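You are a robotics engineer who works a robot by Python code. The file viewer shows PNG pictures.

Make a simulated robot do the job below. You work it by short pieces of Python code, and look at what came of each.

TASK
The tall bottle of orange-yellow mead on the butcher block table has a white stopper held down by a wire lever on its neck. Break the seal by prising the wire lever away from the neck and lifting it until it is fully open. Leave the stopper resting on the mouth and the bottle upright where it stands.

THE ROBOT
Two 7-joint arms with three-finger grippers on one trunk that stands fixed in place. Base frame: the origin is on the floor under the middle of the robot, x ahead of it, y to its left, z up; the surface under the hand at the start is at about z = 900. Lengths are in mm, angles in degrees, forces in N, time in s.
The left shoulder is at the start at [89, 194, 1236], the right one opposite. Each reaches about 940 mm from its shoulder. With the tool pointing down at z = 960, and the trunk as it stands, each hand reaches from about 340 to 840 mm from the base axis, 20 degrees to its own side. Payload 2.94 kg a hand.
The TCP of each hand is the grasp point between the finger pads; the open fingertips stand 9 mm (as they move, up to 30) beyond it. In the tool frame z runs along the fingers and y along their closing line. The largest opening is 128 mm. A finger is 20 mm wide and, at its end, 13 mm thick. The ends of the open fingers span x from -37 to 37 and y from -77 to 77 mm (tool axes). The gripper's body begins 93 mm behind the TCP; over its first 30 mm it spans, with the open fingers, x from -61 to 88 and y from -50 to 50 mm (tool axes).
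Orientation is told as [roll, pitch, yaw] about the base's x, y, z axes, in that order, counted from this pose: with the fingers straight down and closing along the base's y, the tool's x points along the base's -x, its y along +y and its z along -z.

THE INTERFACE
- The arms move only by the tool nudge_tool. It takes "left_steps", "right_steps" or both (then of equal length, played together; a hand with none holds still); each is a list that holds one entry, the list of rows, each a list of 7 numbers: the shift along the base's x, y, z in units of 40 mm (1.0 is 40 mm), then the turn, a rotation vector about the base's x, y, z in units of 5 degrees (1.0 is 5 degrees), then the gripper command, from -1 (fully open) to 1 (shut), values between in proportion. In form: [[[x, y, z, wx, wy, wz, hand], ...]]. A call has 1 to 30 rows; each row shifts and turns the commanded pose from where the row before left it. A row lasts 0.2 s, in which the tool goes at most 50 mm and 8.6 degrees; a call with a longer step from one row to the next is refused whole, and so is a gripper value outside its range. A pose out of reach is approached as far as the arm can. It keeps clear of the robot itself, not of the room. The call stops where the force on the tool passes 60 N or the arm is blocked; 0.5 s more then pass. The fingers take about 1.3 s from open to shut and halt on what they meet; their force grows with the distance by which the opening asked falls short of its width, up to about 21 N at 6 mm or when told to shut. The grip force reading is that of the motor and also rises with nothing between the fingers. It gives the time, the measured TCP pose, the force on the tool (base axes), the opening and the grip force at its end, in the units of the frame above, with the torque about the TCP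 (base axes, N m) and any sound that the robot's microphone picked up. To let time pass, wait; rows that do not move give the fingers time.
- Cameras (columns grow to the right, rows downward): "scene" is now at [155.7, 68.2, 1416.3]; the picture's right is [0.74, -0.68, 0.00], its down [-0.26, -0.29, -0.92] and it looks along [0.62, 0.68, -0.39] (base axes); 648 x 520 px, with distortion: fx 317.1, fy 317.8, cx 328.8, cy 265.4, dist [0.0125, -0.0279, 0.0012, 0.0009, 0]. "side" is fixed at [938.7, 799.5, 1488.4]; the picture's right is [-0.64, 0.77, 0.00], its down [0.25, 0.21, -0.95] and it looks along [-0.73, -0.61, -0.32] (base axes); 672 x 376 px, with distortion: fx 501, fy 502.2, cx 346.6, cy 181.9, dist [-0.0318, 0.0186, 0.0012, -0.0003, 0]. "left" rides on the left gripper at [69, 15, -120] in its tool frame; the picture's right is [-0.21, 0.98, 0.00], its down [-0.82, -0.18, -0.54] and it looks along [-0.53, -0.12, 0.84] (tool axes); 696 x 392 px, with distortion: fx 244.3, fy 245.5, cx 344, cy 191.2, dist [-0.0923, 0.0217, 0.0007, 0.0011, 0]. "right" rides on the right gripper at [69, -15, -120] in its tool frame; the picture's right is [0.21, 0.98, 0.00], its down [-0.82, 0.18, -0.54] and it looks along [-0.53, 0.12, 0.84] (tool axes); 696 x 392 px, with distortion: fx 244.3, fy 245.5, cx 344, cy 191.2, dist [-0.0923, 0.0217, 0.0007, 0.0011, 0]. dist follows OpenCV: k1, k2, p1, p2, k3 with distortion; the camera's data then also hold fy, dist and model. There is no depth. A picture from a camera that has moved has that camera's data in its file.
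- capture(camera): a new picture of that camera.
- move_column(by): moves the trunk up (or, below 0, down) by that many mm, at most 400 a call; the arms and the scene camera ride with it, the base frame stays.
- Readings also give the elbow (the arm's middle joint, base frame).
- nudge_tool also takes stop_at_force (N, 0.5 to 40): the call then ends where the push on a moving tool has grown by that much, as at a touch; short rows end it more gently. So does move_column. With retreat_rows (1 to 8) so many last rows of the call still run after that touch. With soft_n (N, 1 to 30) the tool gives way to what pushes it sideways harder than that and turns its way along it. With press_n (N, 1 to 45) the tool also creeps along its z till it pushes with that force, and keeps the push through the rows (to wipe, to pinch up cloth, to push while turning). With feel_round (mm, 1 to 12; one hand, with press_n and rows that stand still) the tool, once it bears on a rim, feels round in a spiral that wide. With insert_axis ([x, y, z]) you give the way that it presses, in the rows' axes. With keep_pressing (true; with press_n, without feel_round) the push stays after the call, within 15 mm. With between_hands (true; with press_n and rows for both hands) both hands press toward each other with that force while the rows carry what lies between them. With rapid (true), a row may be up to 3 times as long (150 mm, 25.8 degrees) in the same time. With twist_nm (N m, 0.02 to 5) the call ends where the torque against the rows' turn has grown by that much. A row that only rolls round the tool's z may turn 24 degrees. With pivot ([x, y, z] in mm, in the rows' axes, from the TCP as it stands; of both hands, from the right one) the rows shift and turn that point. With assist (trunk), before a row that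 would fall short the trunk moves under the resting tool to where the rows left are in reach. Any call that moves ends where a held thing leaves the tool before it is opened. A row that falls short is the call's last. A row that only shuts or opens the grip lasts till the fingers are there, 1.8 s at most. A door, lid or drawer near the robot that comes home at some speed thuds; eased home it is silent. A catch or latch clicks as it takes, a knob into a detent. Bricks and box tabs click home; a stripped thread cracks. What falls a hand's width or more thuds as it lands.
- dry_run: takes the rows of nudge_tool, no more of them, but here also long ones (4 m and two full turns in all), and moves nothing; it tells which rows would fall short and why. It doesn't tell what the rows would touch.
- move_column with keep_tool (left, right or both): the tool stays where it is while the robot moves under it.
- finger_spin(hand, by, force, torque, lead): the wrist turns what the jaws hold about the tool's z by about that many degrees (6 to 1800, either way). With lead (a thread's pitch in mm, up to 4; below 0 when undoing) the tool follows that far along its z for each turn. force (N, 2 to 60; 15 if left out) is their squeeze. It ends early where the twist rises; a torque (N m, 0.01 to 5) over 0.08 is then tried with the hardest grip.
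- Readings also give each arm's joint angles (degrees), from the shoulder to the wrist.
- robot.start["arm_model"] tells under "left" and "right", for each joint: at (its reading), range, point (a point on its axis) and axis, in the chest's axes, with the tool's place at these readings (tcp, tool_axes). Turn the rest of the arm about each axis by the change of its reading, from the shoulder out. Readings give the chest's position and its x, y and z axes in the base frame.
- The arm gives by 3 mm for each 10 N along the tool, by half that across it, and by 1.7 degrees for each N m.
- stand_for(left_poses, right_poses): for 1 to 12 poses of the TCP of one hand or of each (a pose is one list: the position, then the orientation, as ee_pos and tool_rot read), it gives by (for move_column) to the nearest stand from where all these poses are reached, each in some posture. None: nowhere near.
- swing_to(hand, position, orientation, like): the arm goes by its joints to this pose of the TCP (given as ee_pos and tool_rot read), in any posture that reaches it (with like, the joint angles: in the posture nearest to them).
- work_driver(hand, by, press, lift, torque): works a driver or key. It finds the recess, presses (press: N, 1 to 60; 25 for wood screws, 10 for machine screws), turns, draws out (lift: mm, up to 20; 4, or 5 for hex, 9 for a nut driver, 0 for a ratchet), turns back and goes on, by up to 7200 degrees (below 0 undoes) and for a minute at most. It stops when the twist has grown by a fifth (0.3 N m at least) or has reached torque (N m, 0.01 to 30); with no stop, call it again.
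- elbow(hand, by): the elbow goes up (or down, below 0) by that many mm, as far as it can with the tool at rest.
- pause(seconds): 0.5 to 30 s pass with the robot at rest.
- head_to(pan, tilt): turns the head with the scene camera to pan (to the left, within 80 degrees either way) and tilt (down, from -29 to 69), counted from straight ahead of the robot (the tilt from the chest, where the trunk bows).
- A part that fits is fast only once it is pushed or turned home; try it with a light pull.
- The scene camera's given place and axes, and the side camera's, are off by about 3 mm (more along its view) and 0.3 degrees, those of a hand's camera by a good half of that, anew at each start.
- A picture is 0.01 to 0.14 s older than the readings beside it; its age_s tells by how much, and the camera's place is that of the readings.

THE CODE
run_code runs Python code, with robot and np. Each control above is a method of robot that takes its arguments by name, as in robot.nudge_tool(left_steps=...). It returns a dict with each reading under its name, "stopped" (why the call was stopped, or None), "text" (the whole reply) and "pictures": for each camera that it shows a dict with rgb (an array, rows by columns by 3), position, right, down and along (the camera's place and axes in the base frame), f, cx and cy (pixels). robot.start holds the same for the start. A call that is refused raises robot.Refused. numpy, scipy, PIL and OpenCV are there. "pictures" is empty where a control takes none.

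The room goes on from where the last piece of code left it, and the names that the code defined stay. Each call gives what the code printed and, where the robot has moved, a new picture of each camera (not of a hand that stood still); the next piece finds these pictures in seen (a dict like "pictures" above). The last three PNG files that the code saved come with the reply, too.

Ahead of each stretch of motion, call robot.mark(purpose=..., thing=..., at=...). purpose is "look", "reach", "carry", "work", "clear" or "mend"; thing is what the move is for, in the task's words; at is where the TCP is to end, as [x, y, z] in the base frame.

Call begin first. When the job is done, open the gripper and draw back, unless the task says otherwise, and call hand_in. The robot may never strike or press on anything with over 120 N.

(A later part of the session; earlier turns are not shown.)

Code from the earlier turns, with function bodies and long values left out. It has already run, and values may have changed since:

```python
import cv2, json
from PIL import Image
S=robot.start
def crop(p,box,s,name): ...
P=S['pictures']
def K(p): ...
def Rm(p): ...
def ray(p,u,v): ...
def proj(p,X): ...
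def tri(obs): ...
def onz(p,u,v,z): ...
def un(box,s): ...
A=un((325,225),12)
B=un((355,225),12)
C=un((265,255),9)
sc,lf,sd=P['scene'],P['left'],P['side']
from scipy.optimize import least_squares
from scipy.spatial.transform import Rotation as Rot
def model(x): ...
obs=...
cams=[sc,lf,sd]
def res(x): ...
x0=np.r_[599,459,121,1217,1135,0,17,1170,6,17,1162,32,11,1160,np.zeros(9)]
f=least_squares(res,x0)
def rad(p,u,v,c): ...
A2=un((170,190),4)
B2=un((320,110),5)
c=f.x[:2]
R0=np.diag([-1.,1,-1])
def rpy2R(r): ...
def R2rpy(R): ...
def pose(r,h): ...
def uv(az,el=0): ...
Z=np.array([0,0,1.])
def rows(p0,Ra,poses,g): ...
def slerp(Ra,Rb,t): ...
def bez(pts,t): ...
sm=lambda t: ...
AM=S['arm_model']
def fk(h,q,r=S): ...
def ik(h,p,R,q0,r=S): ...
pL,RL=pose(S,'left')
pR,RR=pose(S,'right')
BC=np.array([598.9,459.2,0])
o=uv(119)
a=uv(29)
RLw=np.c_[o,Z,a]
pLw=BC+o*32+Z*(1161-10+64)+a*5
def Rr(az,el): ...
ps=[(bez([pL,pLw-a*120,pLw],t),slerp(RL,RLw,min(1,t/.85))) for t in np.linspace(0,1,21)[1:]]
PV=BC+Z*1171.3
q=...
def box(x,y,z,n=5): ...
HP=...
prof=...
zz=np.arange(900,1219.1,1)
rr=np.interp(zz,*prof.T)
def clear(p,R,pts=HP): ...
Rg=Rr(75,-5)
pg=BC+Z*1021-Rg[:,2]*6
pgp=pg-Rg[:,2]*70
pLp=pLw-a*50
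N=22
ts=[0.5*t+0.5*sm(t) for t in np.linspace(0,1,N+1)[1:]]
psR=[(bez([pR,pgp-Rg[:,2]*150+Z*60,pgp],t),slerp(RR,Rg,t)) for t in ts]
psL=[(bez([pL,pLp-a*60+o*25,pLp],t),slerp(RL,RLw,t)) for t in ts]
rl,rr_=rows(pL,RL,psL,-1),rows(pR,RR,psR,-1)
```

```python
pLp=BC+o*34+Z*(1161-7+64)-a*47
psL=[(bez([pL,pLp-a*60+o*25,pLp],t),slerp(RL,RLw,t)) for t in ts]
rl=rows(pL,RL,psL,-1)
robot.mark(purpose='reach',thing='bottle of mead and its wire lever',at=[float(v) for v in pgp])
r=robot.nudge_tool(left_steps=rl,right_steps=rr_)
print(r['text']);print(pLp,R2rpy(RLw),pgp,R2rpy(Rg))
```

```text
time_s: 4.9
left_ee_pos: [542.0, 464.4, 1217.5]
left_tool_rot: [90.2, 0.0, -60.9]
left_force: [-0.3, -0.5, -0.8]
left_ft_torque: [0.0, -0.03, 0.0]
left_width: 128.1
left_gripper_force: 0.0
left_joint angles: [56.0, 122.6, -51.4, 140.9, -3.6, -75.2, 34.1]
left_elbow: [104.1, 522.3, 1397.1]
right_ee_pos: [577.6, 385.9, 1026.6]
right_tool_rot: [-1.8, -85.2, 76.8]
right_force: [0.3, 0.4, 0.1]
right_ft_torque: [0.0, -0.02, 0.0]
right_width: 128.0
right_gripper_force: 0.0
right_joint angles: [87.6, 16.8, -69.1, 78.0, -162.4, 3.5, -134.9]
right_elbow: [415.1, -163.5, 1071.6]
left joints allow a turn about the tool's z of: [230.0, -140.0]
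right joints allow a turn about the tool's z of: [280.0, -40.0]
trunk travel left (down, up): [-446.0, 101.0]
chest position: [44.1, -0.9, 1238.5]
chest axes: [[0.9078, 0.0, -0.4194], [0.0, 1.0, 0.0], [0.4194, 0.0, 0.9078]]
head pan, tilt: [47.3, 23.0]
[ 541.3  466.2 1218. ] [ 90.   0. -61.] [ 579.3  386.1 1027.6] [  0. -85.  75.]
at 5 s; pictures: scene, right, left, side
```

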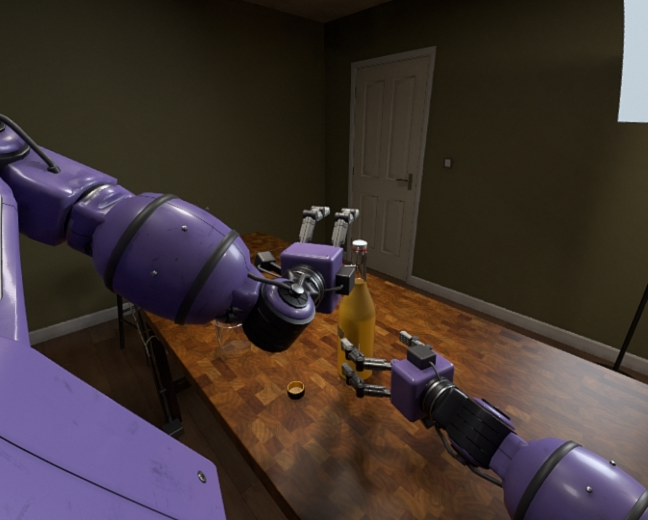

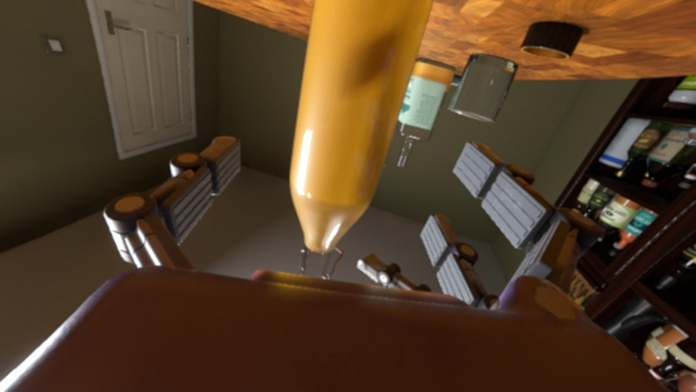

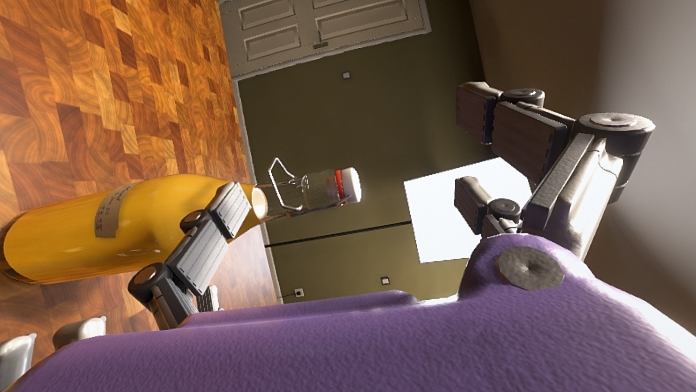

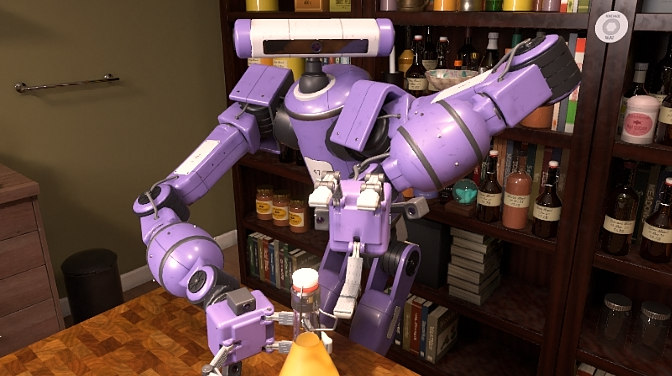

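```python
P1=dict(seen);r1=r
crop(P1['left'],(235,140,375,235),9,'a.png')
crop(P1['side'],(275,255,375,360),9,'b.png')
crop(P1['right'],(270,0,450,300),4,'c.png')
for k,v in model(f.x).items(): print(k,(proj(P1['left'],v)[0]-[235,140]+.5)*9)
```

```text
top [1063.2  422.3]
liq [205.4 586.6]
pn [594.  436.4]
pf [536.  629.1]
bn [477.2 352.6]
bf [386.6 570. ]
tn [364.5 174. ]
tf [299. 283.]
at 5 s; pictures: a.png, b.png, c.png
```

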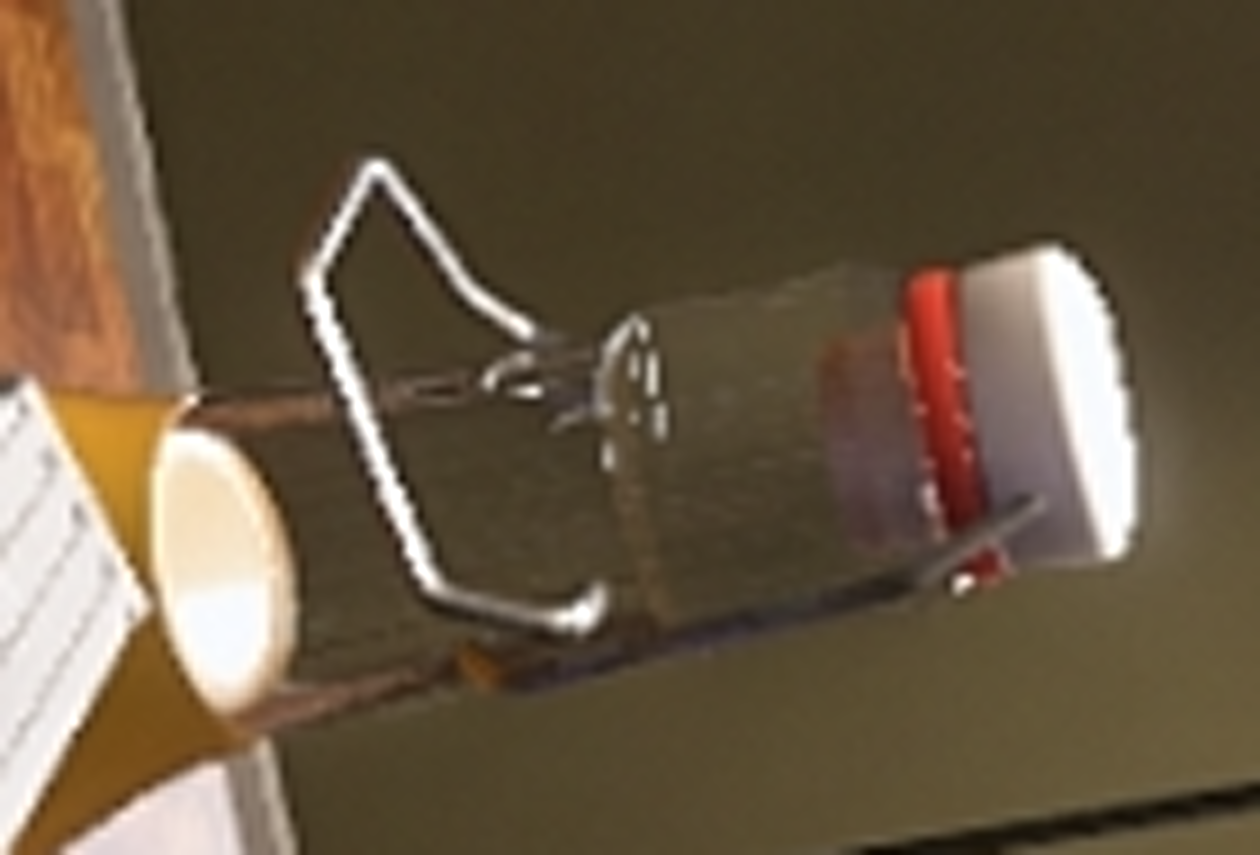

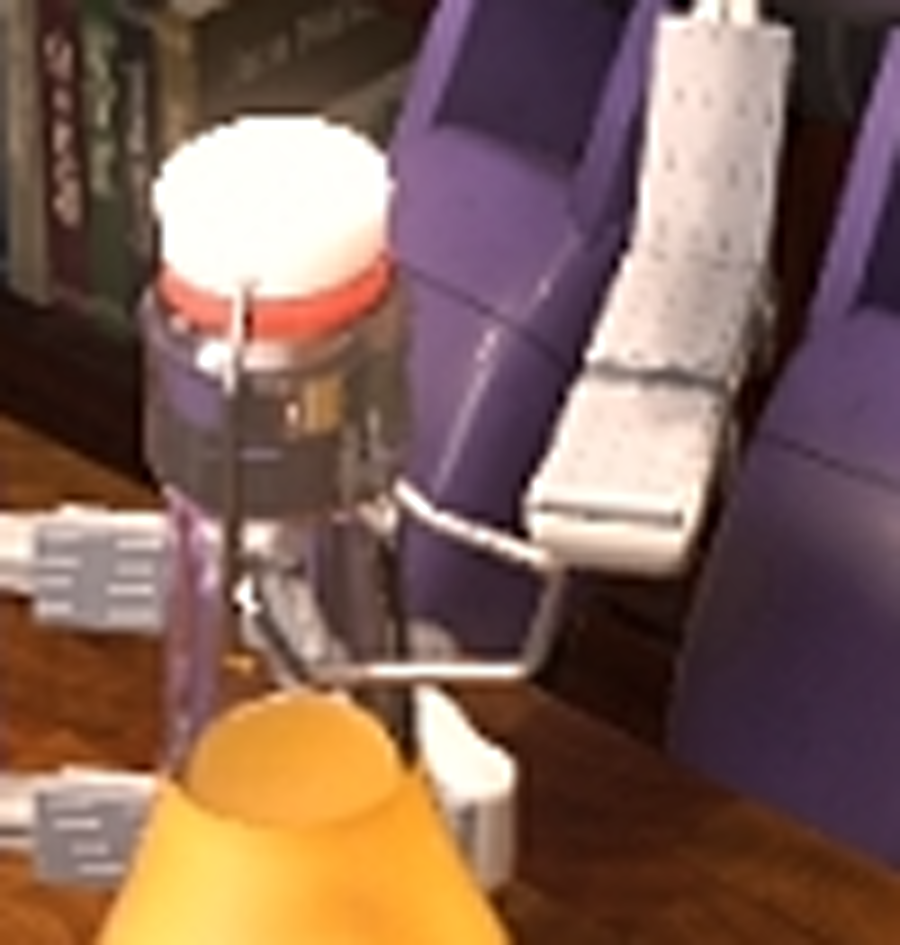

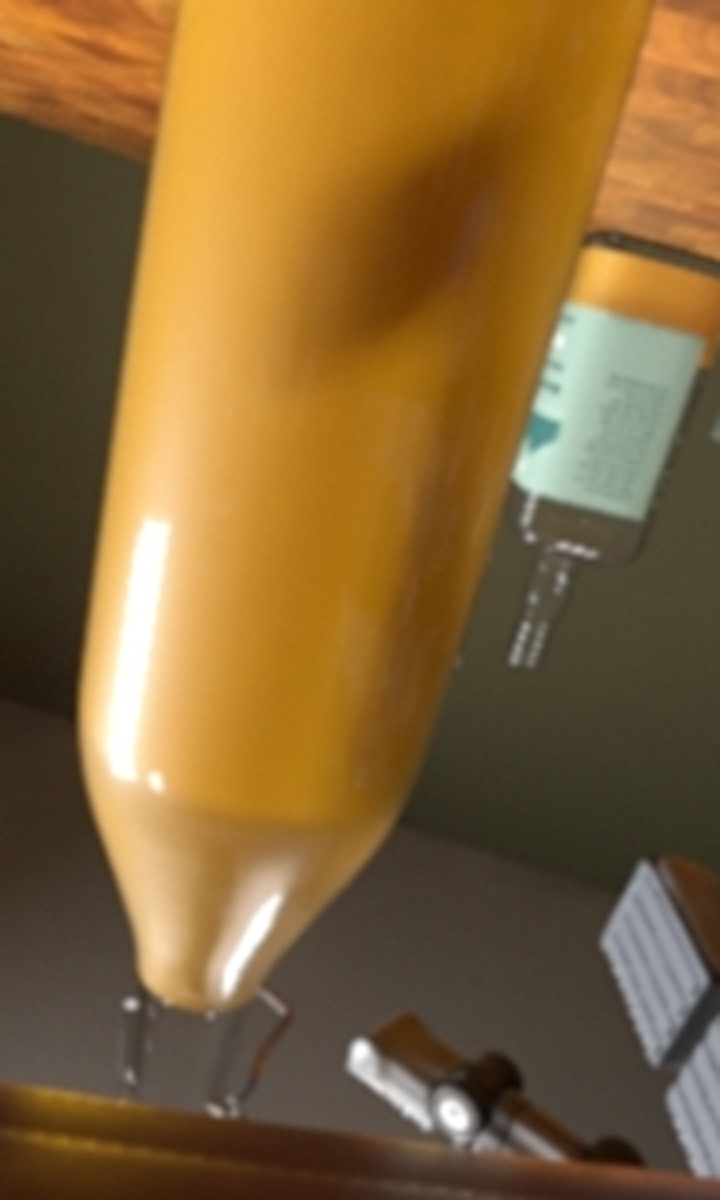

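```python
D=un((235,140),9);E=un((270,0),4);F=un((275,255),9)
cams=[sc,lf,sd,P1['left']]
obs2=obs+[(3,'top',D(1088,402)),(3,'liq',D(222,570)),(3,'tn',D(376,165)),(3,'tf',D(310,278)),(3,'bf',D(432,590)),(3,'pf',D(575,622))]
def res(x):
    m=model(x);r=[]
    for i,k,uv_ in obs2: r+=list(proj(cams[i],m[k]+x[14+3*i:17+3*i])[0]-uv_)
    return np.r_[np.array(r)/0.5,x[14:17]/4,x[17:20]/2.3,x[20:23]/4,x[23:26]/1.5]
f2=least_squares(res,np.r_[f.x,0,0,0],loss='soft_l1');print(f2.x);print(f2.fun*.5)
for q in [(176,20),(648,20),(135,280),(575,280),(90,600),(468,620)]: print(rad(P1['right'],*E(*q),BC[:2]))
pl,Rl=pose(r1,'left')
print('thumb corners in side',[(proj(P1['side'],pl+Rl@np.array(v))[0]-[275,255]+.5)*9 for v in [(-10,-64,9),(10,-64,9),(-10,-77,9),(10,-77,9),(-10,-64,-23),(10,-64,-23)]])
for q1,q2 in [(F(528,503),D(148,607)),(F(690,510),D(28,378))]:
    X,e=tri([(P1['side'],*q1),(P1['left'],*q2)]);print(Rl.T@(X-pl),e)
```

```text
[ 598.3  460.2  120.2 1220.  1137.2   -0.7   17.8 1174.6    7.1   20.2 1165.2   32.1   10.9 1162.4   -1.6   -0.7   -4.1    0.3    0.4   -0.2    1.7   -1.6
   -0.5   -0.1    0.1    0.6]
[-0.3  0.1 -0.4  0.7  0.5  0.   0.1 -0.1  0.   0.1  0.   0.2  0.   0.2 -0.4 -0.1 -0.6  0.1 -0.3 -0.3  0.2 -0.2  0.3  0.3  0.2  0.4  1.3  0.1  0.6 -0.2 -5.3
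 -3.6  0.1 -0.5 -0.1 -0.2 -0.  -0.1 -0.   0.2  0.1 -0.  -0.1 -0.5  0.5  0.3 -0.1 -0.3 -0.2  0.2 -0.2 -0.1 -0.5  0.1  0.1 -0.   0.2 -0.2 -0.1 -0.   0.   0.2]
(-41.2, np.float64(933.4))
(36.6, np.float64(916.5))
(-41.5, np.float64(974.9))
(37.5, np.float64(957.6))
(-41.7, np.float64(1037.0))
(37.0, np.float64(1023.6))
thumb corners in side [array([539.9, 498.2]), array([689.4, 514.3]), array([540.6, 583. ]), array([689. , 599.5]), array([588.4, 370.4]), array([731. , 385.1])]
[-10.9 -65.1   9.5] [0.7, 0.7]
[ 10.3 -64.3   7.9] [0.3, 0.3]
at 5 s; pictures: none, as the robot has not moved
```

```python
pr,Rr1=pose(r1,'right')
def overlay(p,box_,s,name,pts=(),lines=()):
    x0,y0,x1,y1=box_
    c=cv2.resize(p['rgb'][y0:y1,x0:x1],None,fx=s,fy=s,interpolation=cv2.INTER_CUBIC).copy()
    T=lambda X:((proj(p,X)-[x0,y0]+.5)*s).round().astype(np.int32)
    for X in pts: cv2.circle(c,tuple(map(int,T(X)[0])),3,(0,255,0),-1)
    for L in lines: cv2.polylines(c,[T(L)],False,(0,255,0),1)
    Image.fromarray(c).save(name)
overlay(P1['right'],(190,120,510,270),4,'a.png',[pr+Rr1@np.array(v) for v in [(10,-64,9),(-10,-64,9),(37,64,9),(17,64,9),(-17,64,9),(-37,64,9)]])
overlay(P1['left'],(190,70,510,240),4,'b.png',[pl+Rl@np.array(v) for v in [(10,-64,9),(-10,-64,9),(37,64,9),(17,64,9),(-17,64,9),(-37,64,9)]])
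print(Rot.from_matrix(Rr1@Rg.T).as_rotvec(degrees=True),Rot.from_matrix(Rl@RLw.T).as_rotvec(degrees=True))
```

```text
[ 0.2 -0.2  0. ] [ 0.1 -0.2  0.1]
at 5 s; pictures: a.png, b.png
```

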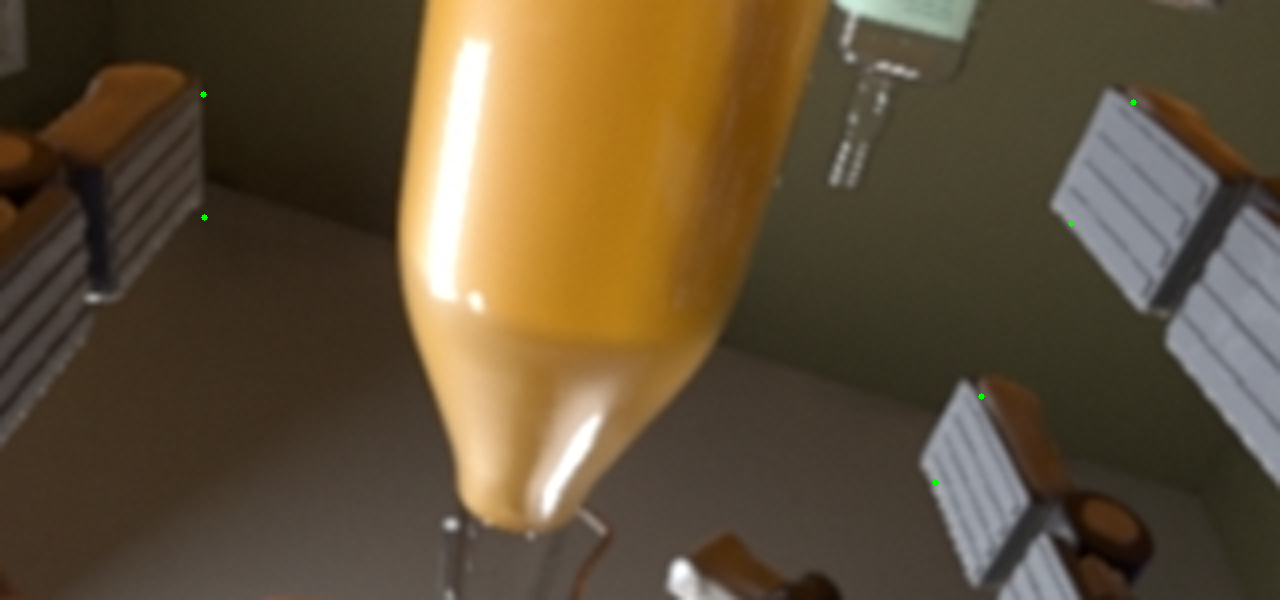

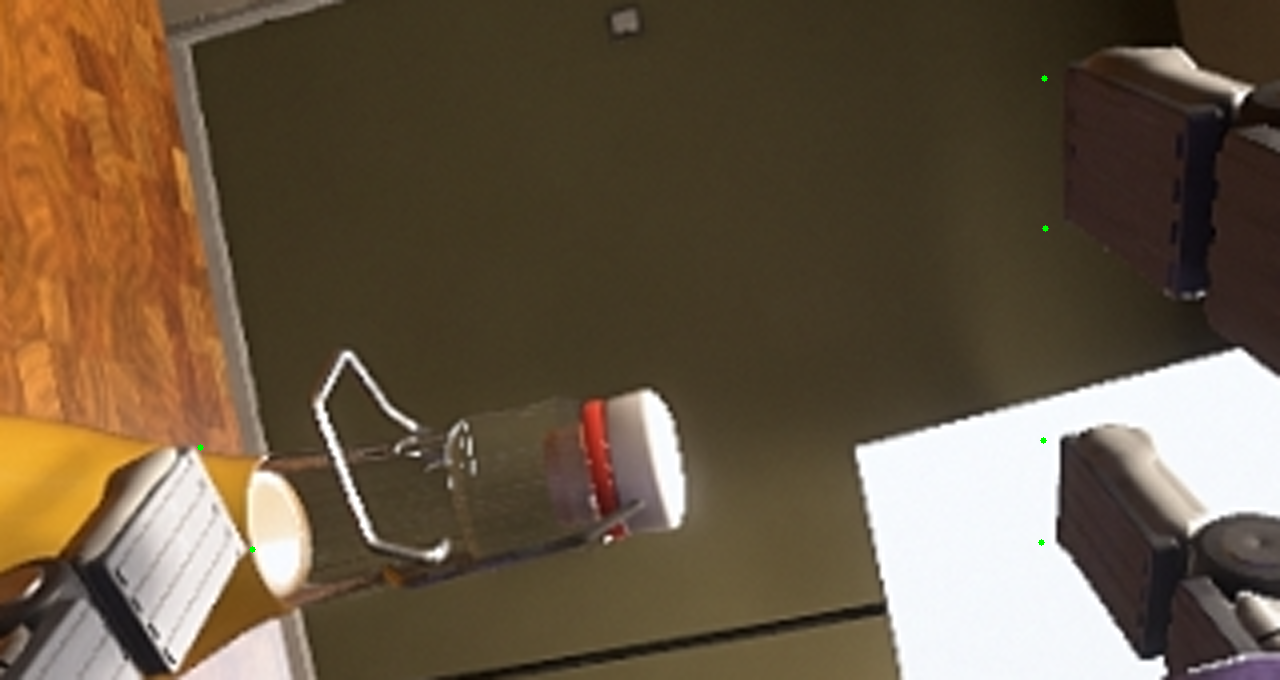

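```python
BC=np.array([599.2,459.5,0])
pg=BC+Z*1021-Rg[:,2]*6
tt=[.12,.3,.5,.7,.86,.96,1,1,1,1,1,1]
W=[128,128,124,118,112,106,98,90,84,78,70,0]
robot.mark(purpose='reach',thing='bottle of mead',at=[float(v) for v in pg])
r=robot.nudge_tool(right_steps=rows(pr,Rr1,[(pr+(pg-pr)*t,slerp(Rr1,Rg,t)) for t in tt],[1-w/64 for w in W]))
print(r['text'],pg)
```

```text
time_s: 8.2
left_ee_pos: [541.9, 464.5, 1218.0]
left_tool_rot: [90.1, 0.0, -60.9]
left_force: [0.2, 0.2, 0.1]
left_mean force: [0.19, 0.14, -0.06]
left_ft_torque: [-0.02, 0.03, 0.01]
left_width: 128.1
left_gripper_force: 0.1
left_joint angles: [56.1, 122.6, -51.3, 140.9, -3.5, -75.2, 34.1]
left_elbow: [104.1, 522.3, 1397.1]
right_ee_pos: [598.5, 453.7, 1022.5]
right_tool_rot: [-0.2, -85.1, 75.0]
right_force: [-1.3, 1.0, -0.7]
right_mean force: [-0.83, 0.6, 0.22]
right_ft_torque: [0.02, -0.09, -0.06]
right_width: 80.0
right_gripper_force: 20.4
right_joint angles: [94.1, 5.4, -71.7, 58.8, -160.3, -3.1, -133.6]
right_elbow: [409.5, -82.9, 1095.9]
right joints allow a turn about the tool's z of: [350.0, -40.0]
trunk travel left (down, up): [-446.0, 101.0]
chest position: [44.0, -0.7, 1238.6]
chest axes: [[0.9079, -0.0001, -0.4191], [0.0, 1.0, -0.0001], [0.4191, 0.0001, 0.9079]]
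head pan, tilt: [47.3, 23.0] [ 597.7  453.7 1021.5]
at 8 s; pictures: scene, right, side
```

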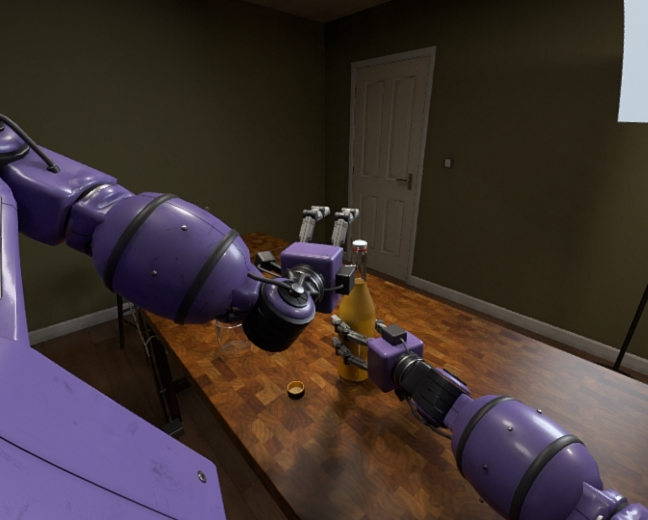

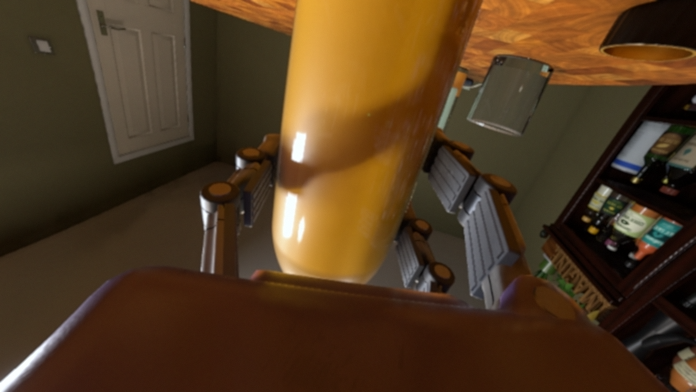

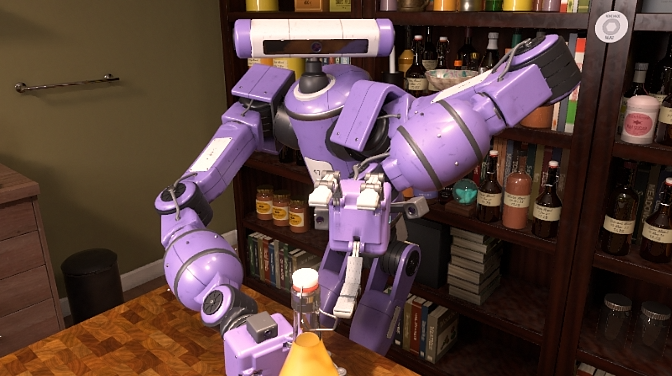

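```python
o=uv(120);a=uv(30);RLw=np.c_[o,Z,a]
BL=np.array([598.4,460.2,0]);PV=BL+Z*1174.3
pl,Rl=pose(r,'left')
pu=BL+o*33+Z*(1156+64)+a*6
robot.mark(purpose='reach',thing='wire lever',at=[float(v) for v in pu])
tt=[.1,.28,.5,.72,.9,1]
r=robot.nudge_tool(left_steps=rows(pl,Rl,[(pl+(pu-pl)*t,slerp(Rl,RLw,t)) for t in tt],-1))
print(r['text'],pu)
M0=model(f2.x)
def lever(th):
    Q=Rot.from_rotvec(a*np.radians(th)).as_matrix()
    return np.array([PV+Q@(M0[k]-PV) for k in ['pn','bn','tn','tf','bf','pf']])
def show(pics,th=None):
    c=proj(pics['left'],PV+Z*10+o*10)[0].astype(int)
    overlay(pics['left'],(max(c[0]-90,0),max(c[1]-70,0),c[0]+90,c[1]+70),6,'a.png',lines=[] if th is None else [lever(th)+f2.x[23:26]])
    overlay(pics['side'],(265,245,375,360),8,'b.png',lines=[] if th is None else [lever(th)+f2.x[20:23]])
show(r['pictures'],0)
```

```text
time_s: 9.7
left_ee_pos: [587.4, 492.8, 1222.8]
left_tool_rot: [90.1, -0.1, -60.4]
left_force: [0.4, 1.0, -0.5]
left_ft_torque: [0.02, 0.02, 0.01]
left_width: 128.1
left_gripper_force: 0.1
left_joint angles: [56.3, 117.6, -49.0, 131.2, -2.4, -69.4, 30.1]
left_elbow: [122.6, 529.6, 1374.2]
right_ee_pos: [598.6, 453.6, 1022.5]
right_tool_rot: [0.0, -84.9, 74.8]
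right_force: [-3.9, 1.3, 0.2]
right_ft_torque: [-0.04, 0.09, -0.01]
right_width: 80.0
right_gripper_force: 20.4
right_joint angles: [94.1, 5.4, -71.7, 58.8, -160.3, -3.1, -133.6]
right_elbow: [410.5, -82.5, 1098.6]
left joints allow a turn about the tool's z of: [240.0, -140.0]
trunk travel left (down, up): [-445.0, 102.0]
chest position: [44.1, -0.7, 1238.6]
chest axes: [[0.9079, -0.0001, -0.4192], [0.0, 1.0, -0.0002], [0.4192, 0.0002, 0.9079]]
head pan, tilt: [47.3, 23.0] [ 587.1  491.8 1220. ]
Traceback (most recent call last):
  File "code11", line 18, in <module>
    show(r['pictures'],0)
    ~~~~^^^^^^^^^^^^^^^^^
  File "code11", line 15, in show
    c=proj(pics['left'],PV+Z*10+o*10)[0].astype(int)
           ~~~~^^^^^^^^
KeyError: 'left'
at 10 s; pictures: scene, left, side
```

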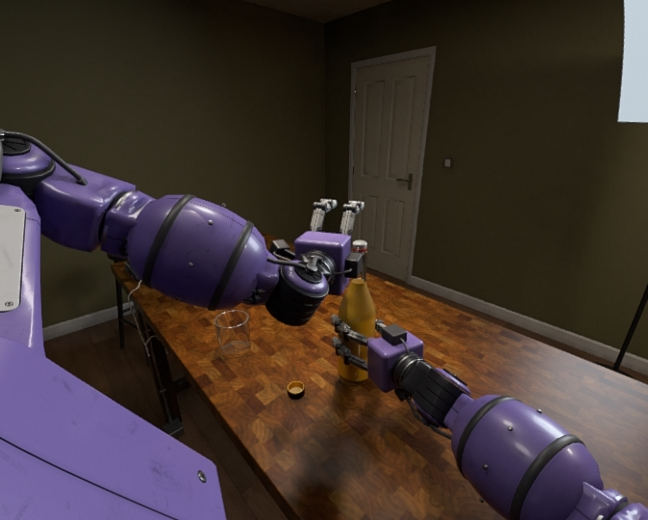

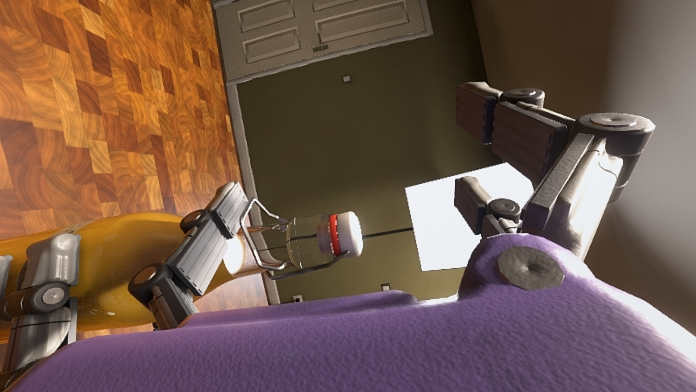

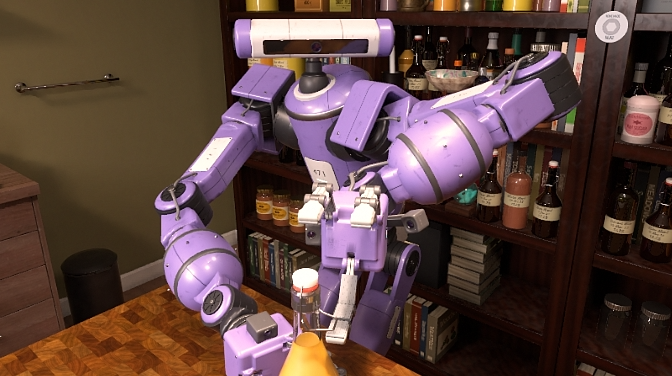

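```python
P2=dict(seen);r2=r
show(seen,0)
crop(seen['left'],(190,165,380,295),6,'c.png')
pl,Rl=pose(r,'left');print((lever(0)-pl)@Rl)
```

```text
[[-34.1 -48.3  11.2]
 [-26.2 -57.7  13.5]
 [ -1.4 -60.4   3.9]
 [ -1.7 -60.4 -17.9]
 [-26.7 -57.6 -27. ]
 [-34.5 -48.2 -24.5]]
at 10 s; pictures: a.png, b.png, c.png
```

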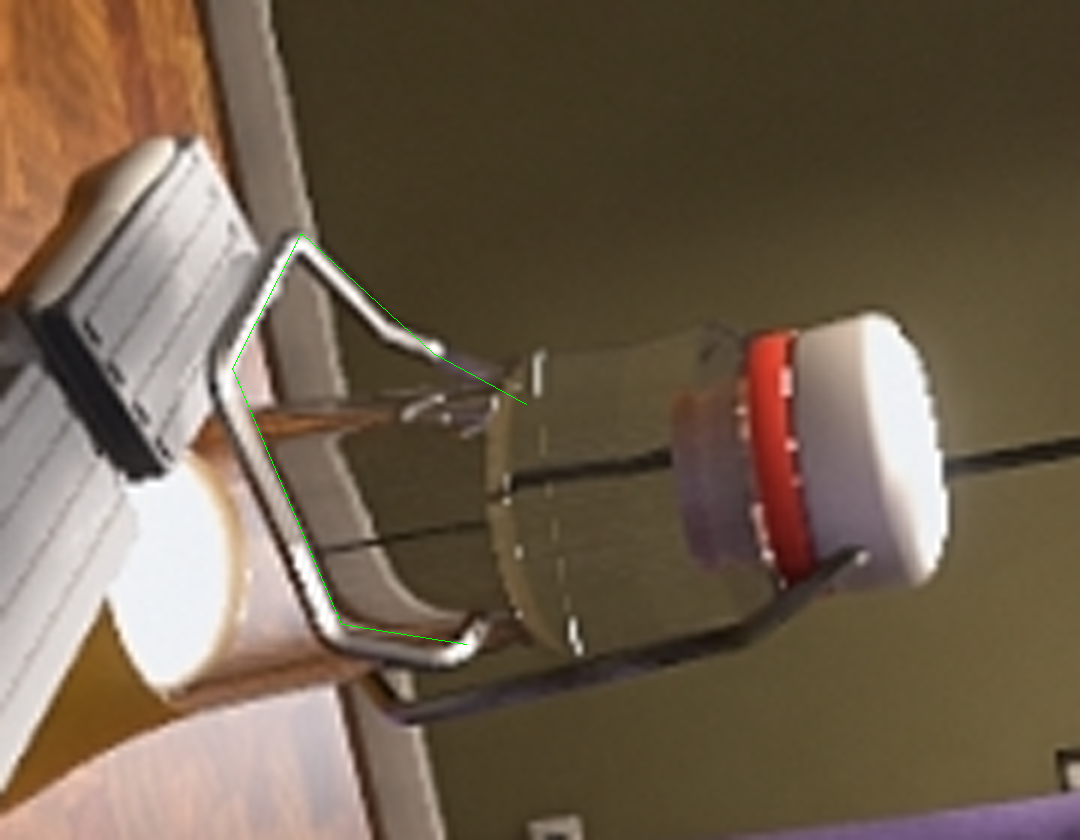

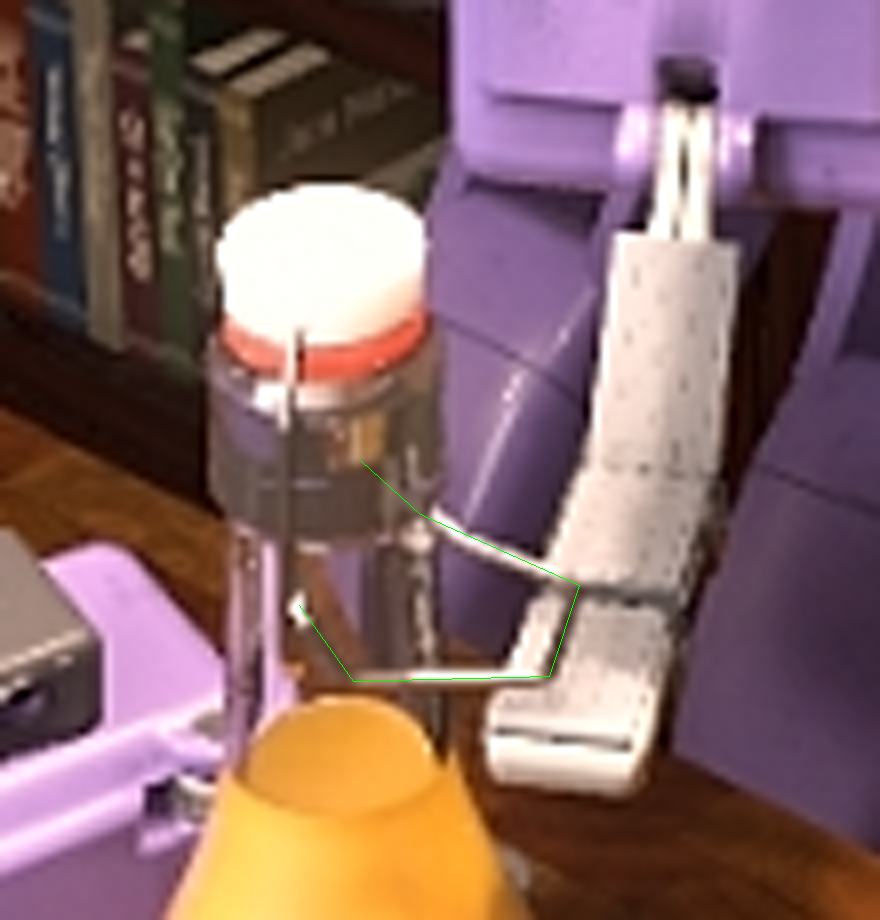

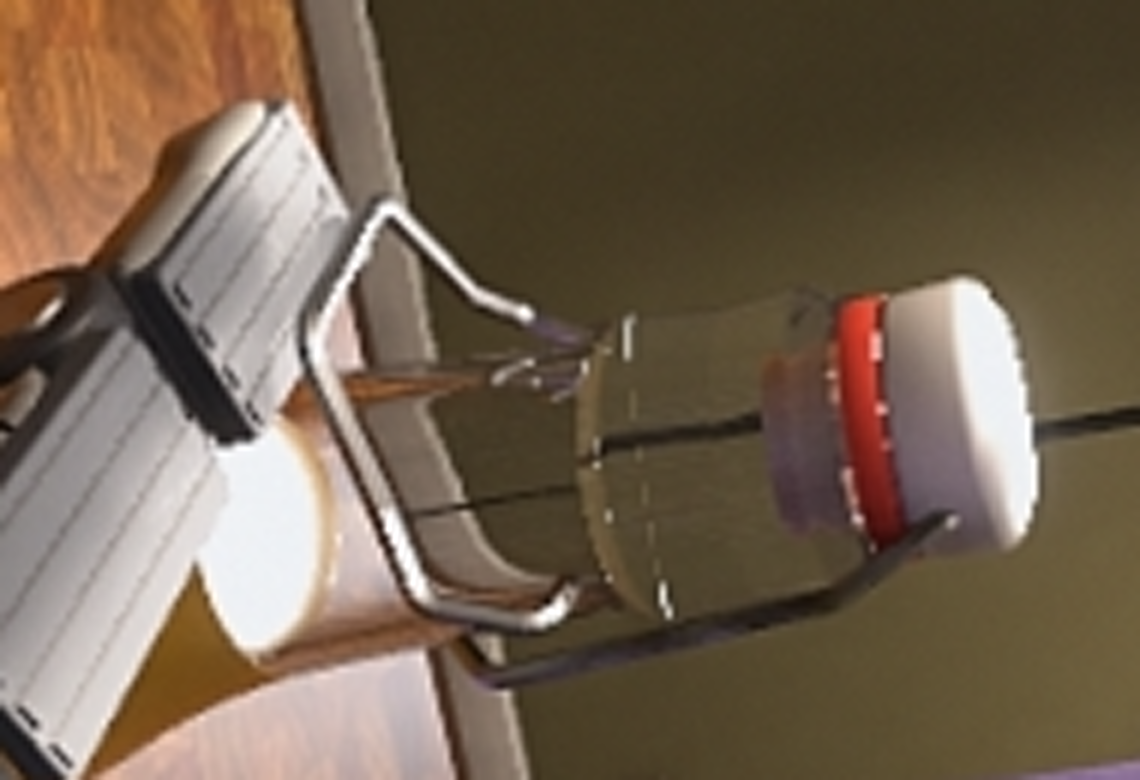

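```python
pl1,Rl1=pose(S,'left')
camoff=Rl1.T@(lf['position']-pl1);camR=Rl1.T@Rm(lf).T
def handpose(p):
    R=Rm(p).T@camR.T;R=Rot.from_matrix(R).as_matrix();return p['position']-R@camoff,R
ph,Rh=handpose(P2['left']);print(ph,R2rpy(Rh));print((lever(0)-ph)@Rh)
cp=robot.capture(camera='left');print(cp['text']);print(handpose(cp['pictures']['left'])[0])
overlay(P2['left'],(190,165,380,295),6,'c.png',[ph+Rh@np.array(v) for v in [(10,-64,9),(-10,-64,9),(10,-64,-23),(-10,-64,-23),(-1.5,-64,4),(-1.5,-64,-18)]],[lever(0)])
```

```text
[ 586.6  492.4 1221.2] [ 90.1   0.1 -60.5]
[[-34.3 -46.6  12.1]
 [-26.5 -56.   14.4]
 [ -1.7 -58.9   4.7]
 [ -2.  -58.8 -17. ]
 [-27.  -55.9 -26.1]
 [-34.8 -46.5 -23.5]]
taken
[ 586.6  492.4 1221.2]
at 10 s; pictures: c.png
```

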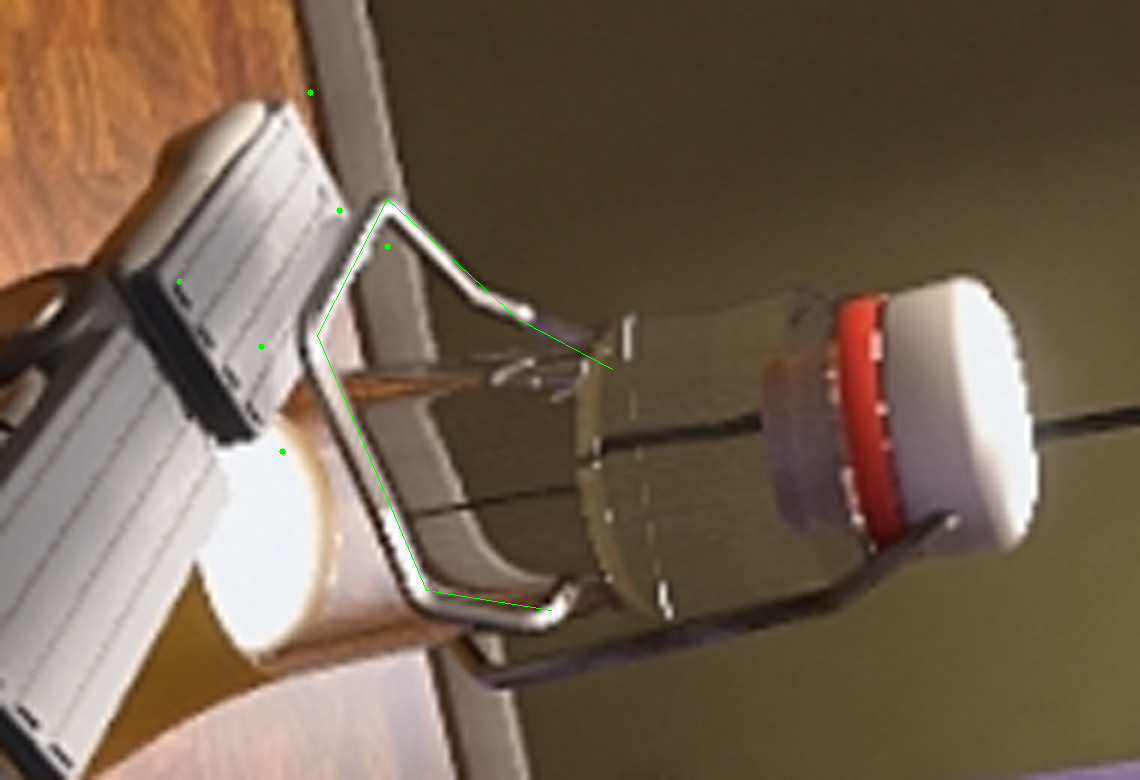

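```python
pc=BL+o*33+Z*(1221.2+6)+a*6.5
def arc(th):
    Q=Rot.from_rotvec(a*np.radians(th)).as_matrix();return PV+Q@(pc-PV),Q@RLw
d=robot.dry_run(left_steps=rows(ph,Rh,[arc(t) for t in range(0,96,5)],-1));print(d['text'])
if d['text'].startswith('every'):
    ps=[((ph+pc)/2,RLw)]+[arc(t) for t in range(0,45,4)]
    robot.mark(purpose='work',thing='wire lever',at=[float(v) for v in ps[-1][0]])
    r=robot.nudge_tool(left_steps=rows(ph,Rh,ps,-1),stop_at_force=22)
    print(r['text'],ps[-1][0],R2rpy(ps[-1][1]))
    def grab(): return {k:robot.capture(camera=k)['pictures'][k] for k in ('left','side')}
    P3=grab();show(P3,44)
```

```text
every row is in reach
time_s: 12.7
left_ee_pos: [611.6, 451.8, 1235.9]
left_tool_rot: [90.2, 43.9, -59.2]
left_force: [0.2, -0.9, 0.4]
left_ft_torque: [0.01, 0.03, 0.01]
left_width: 128.1
left_gripper_force: 0.0
left_joint angles: [57.7, 107.5, -40.3, 130.7, 3.0, -77.0, -27.0]
left_elbow: [158.3, 540.6, 1328.0]
right_ee_pos: [598.6, 453.6, 1022.5]
right_tool_rot: [0.1, -84.9, 74.7]
right_force: [-1.6, 1.1, -0.2]
right_ft_torque: [0.07, 0.03, 0.0]
right_width: 80.0
right_gripper_force: 20.1
right_joint angles: [94.1, 5.4, -71.7, 58.8, -160.2, -3.1, -133.6]
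right_elbow: [410.5, -82.5, 1098.6]
left joints allow a turn about the tool's z of: [140.0, -200.0]
trunk travel left (down, up): [-445.0, 102.0]
chest position: [44.0, -0.7, 1238.6]
chest axes: [[0.9079, 0.0, -0.4191], [0.0, 1.0, -0.0001], [0.4191, 0.0001, 0.9079]]
head pan, tilt: [47.3, 23.0] [ 610.5  452.2 1235.3] [ 90.  44. -60.]
at 13 s; pictures: scene, left, side, a.png, b.png
```

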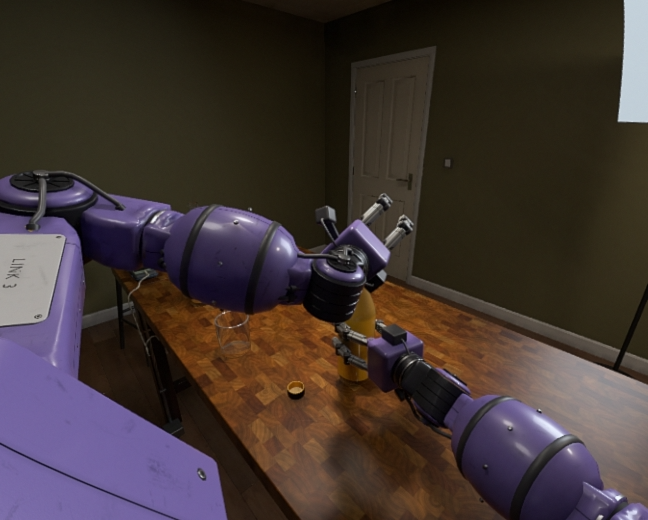

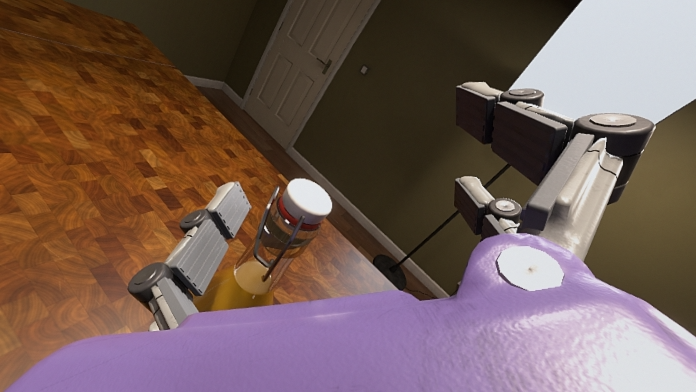

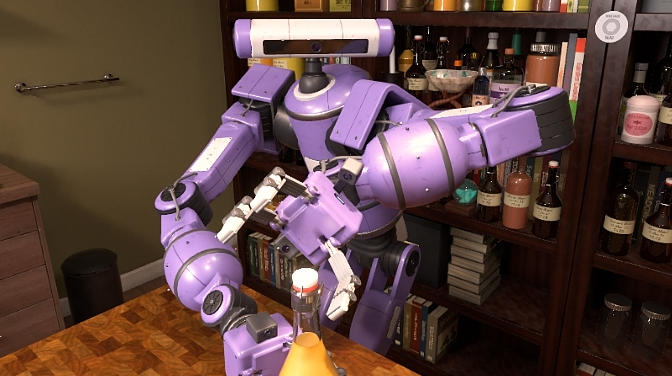

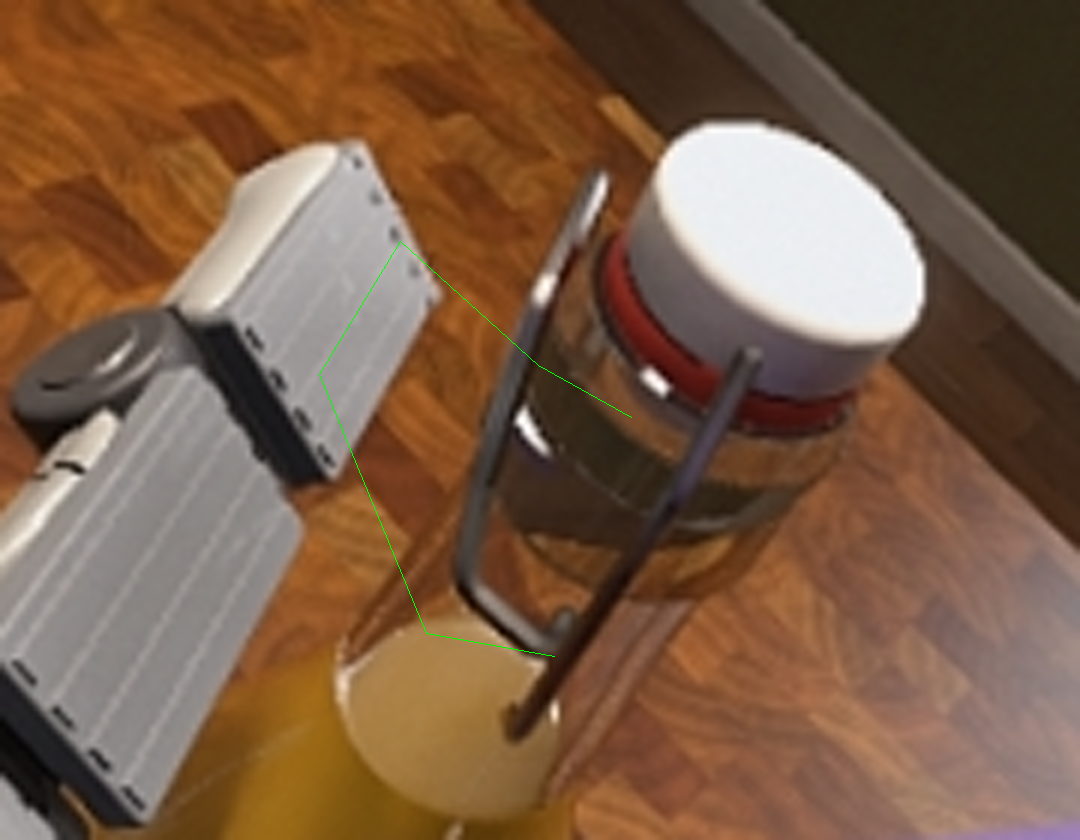

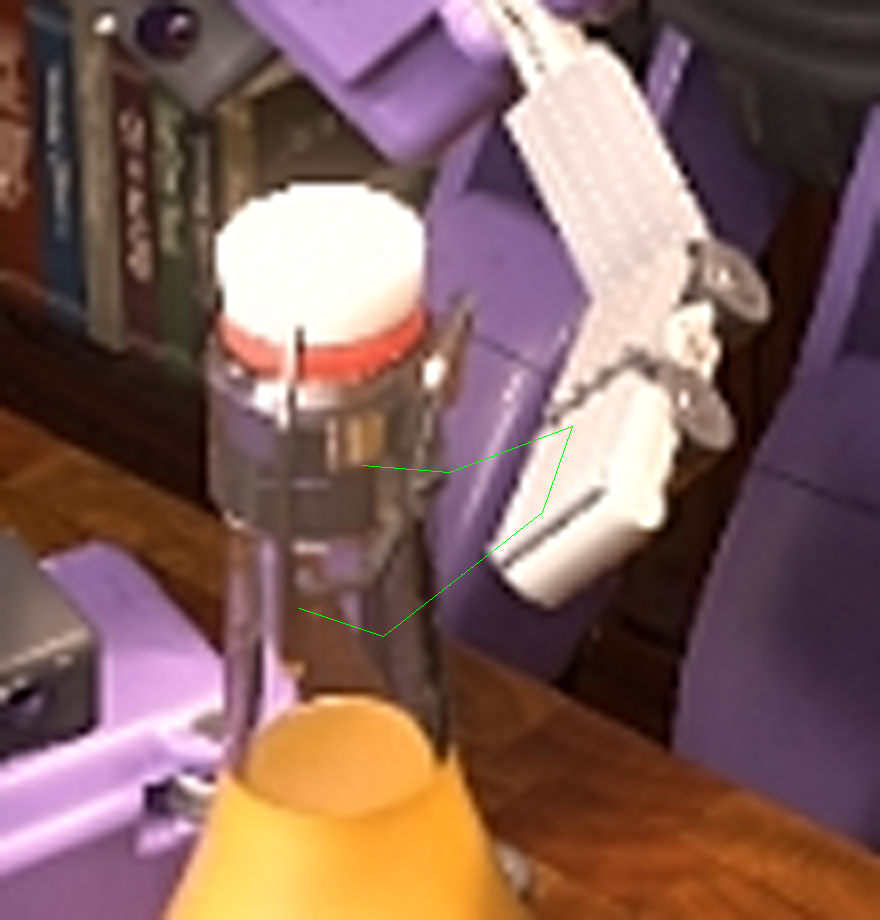

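```python
c=proj(P3['left'],PV+Z*10+o*10)[0].astype(int);G=un((c[0]-90,c[1]-70),6);H=un((265,245),8)
for th in range(68,90,2):
    L=lever(th)
    e1=proj(P3['left'],L[[2,3,4]]+f2.x[23:26])-np.array([G(600,178),G(543,295),G(463,583)])
    e2=proj(P3['side'],L[[2,3]]+f2.x[20:23])-np.array([H(434,368),H(468,297)])
    print(th,round(np.sqrt((e1**2).mean()),2),round(np.sqrt((e2**2).mean()),2),'r',round((L[2]-PV)@o,1),'z',round(L[2][2],1))
P4=grab();show(P4,78)
crop(P4['left'],(240,165,345,295),8,'c.png')
```

```text
68 9.34 6.35 r 23.1 z 1199.7
70 8.21 5.6 r 22.2 z 1200.5
72 7.09 4.86 r 21.3 z 1201.2
74 5.99 4.13 r 20.3 z 1201.9
76 4.95 3.44 r 19.3 z 1202.6
78 4.02 2.79 r 18.3 z 1203.3
80 3.3 2.26 r 17.3 z 1203.9
82 2.98 1.92 r 16.3 z 1204.5
84 3.18 1.88 r 15.2 z 1205.0
86 3.83 2.18 r 14.1 z 1205.6
88 4.75 2.69 r 13.0 z 1206.0
at 13 s; pictures: a.png, b.png, c.png
```

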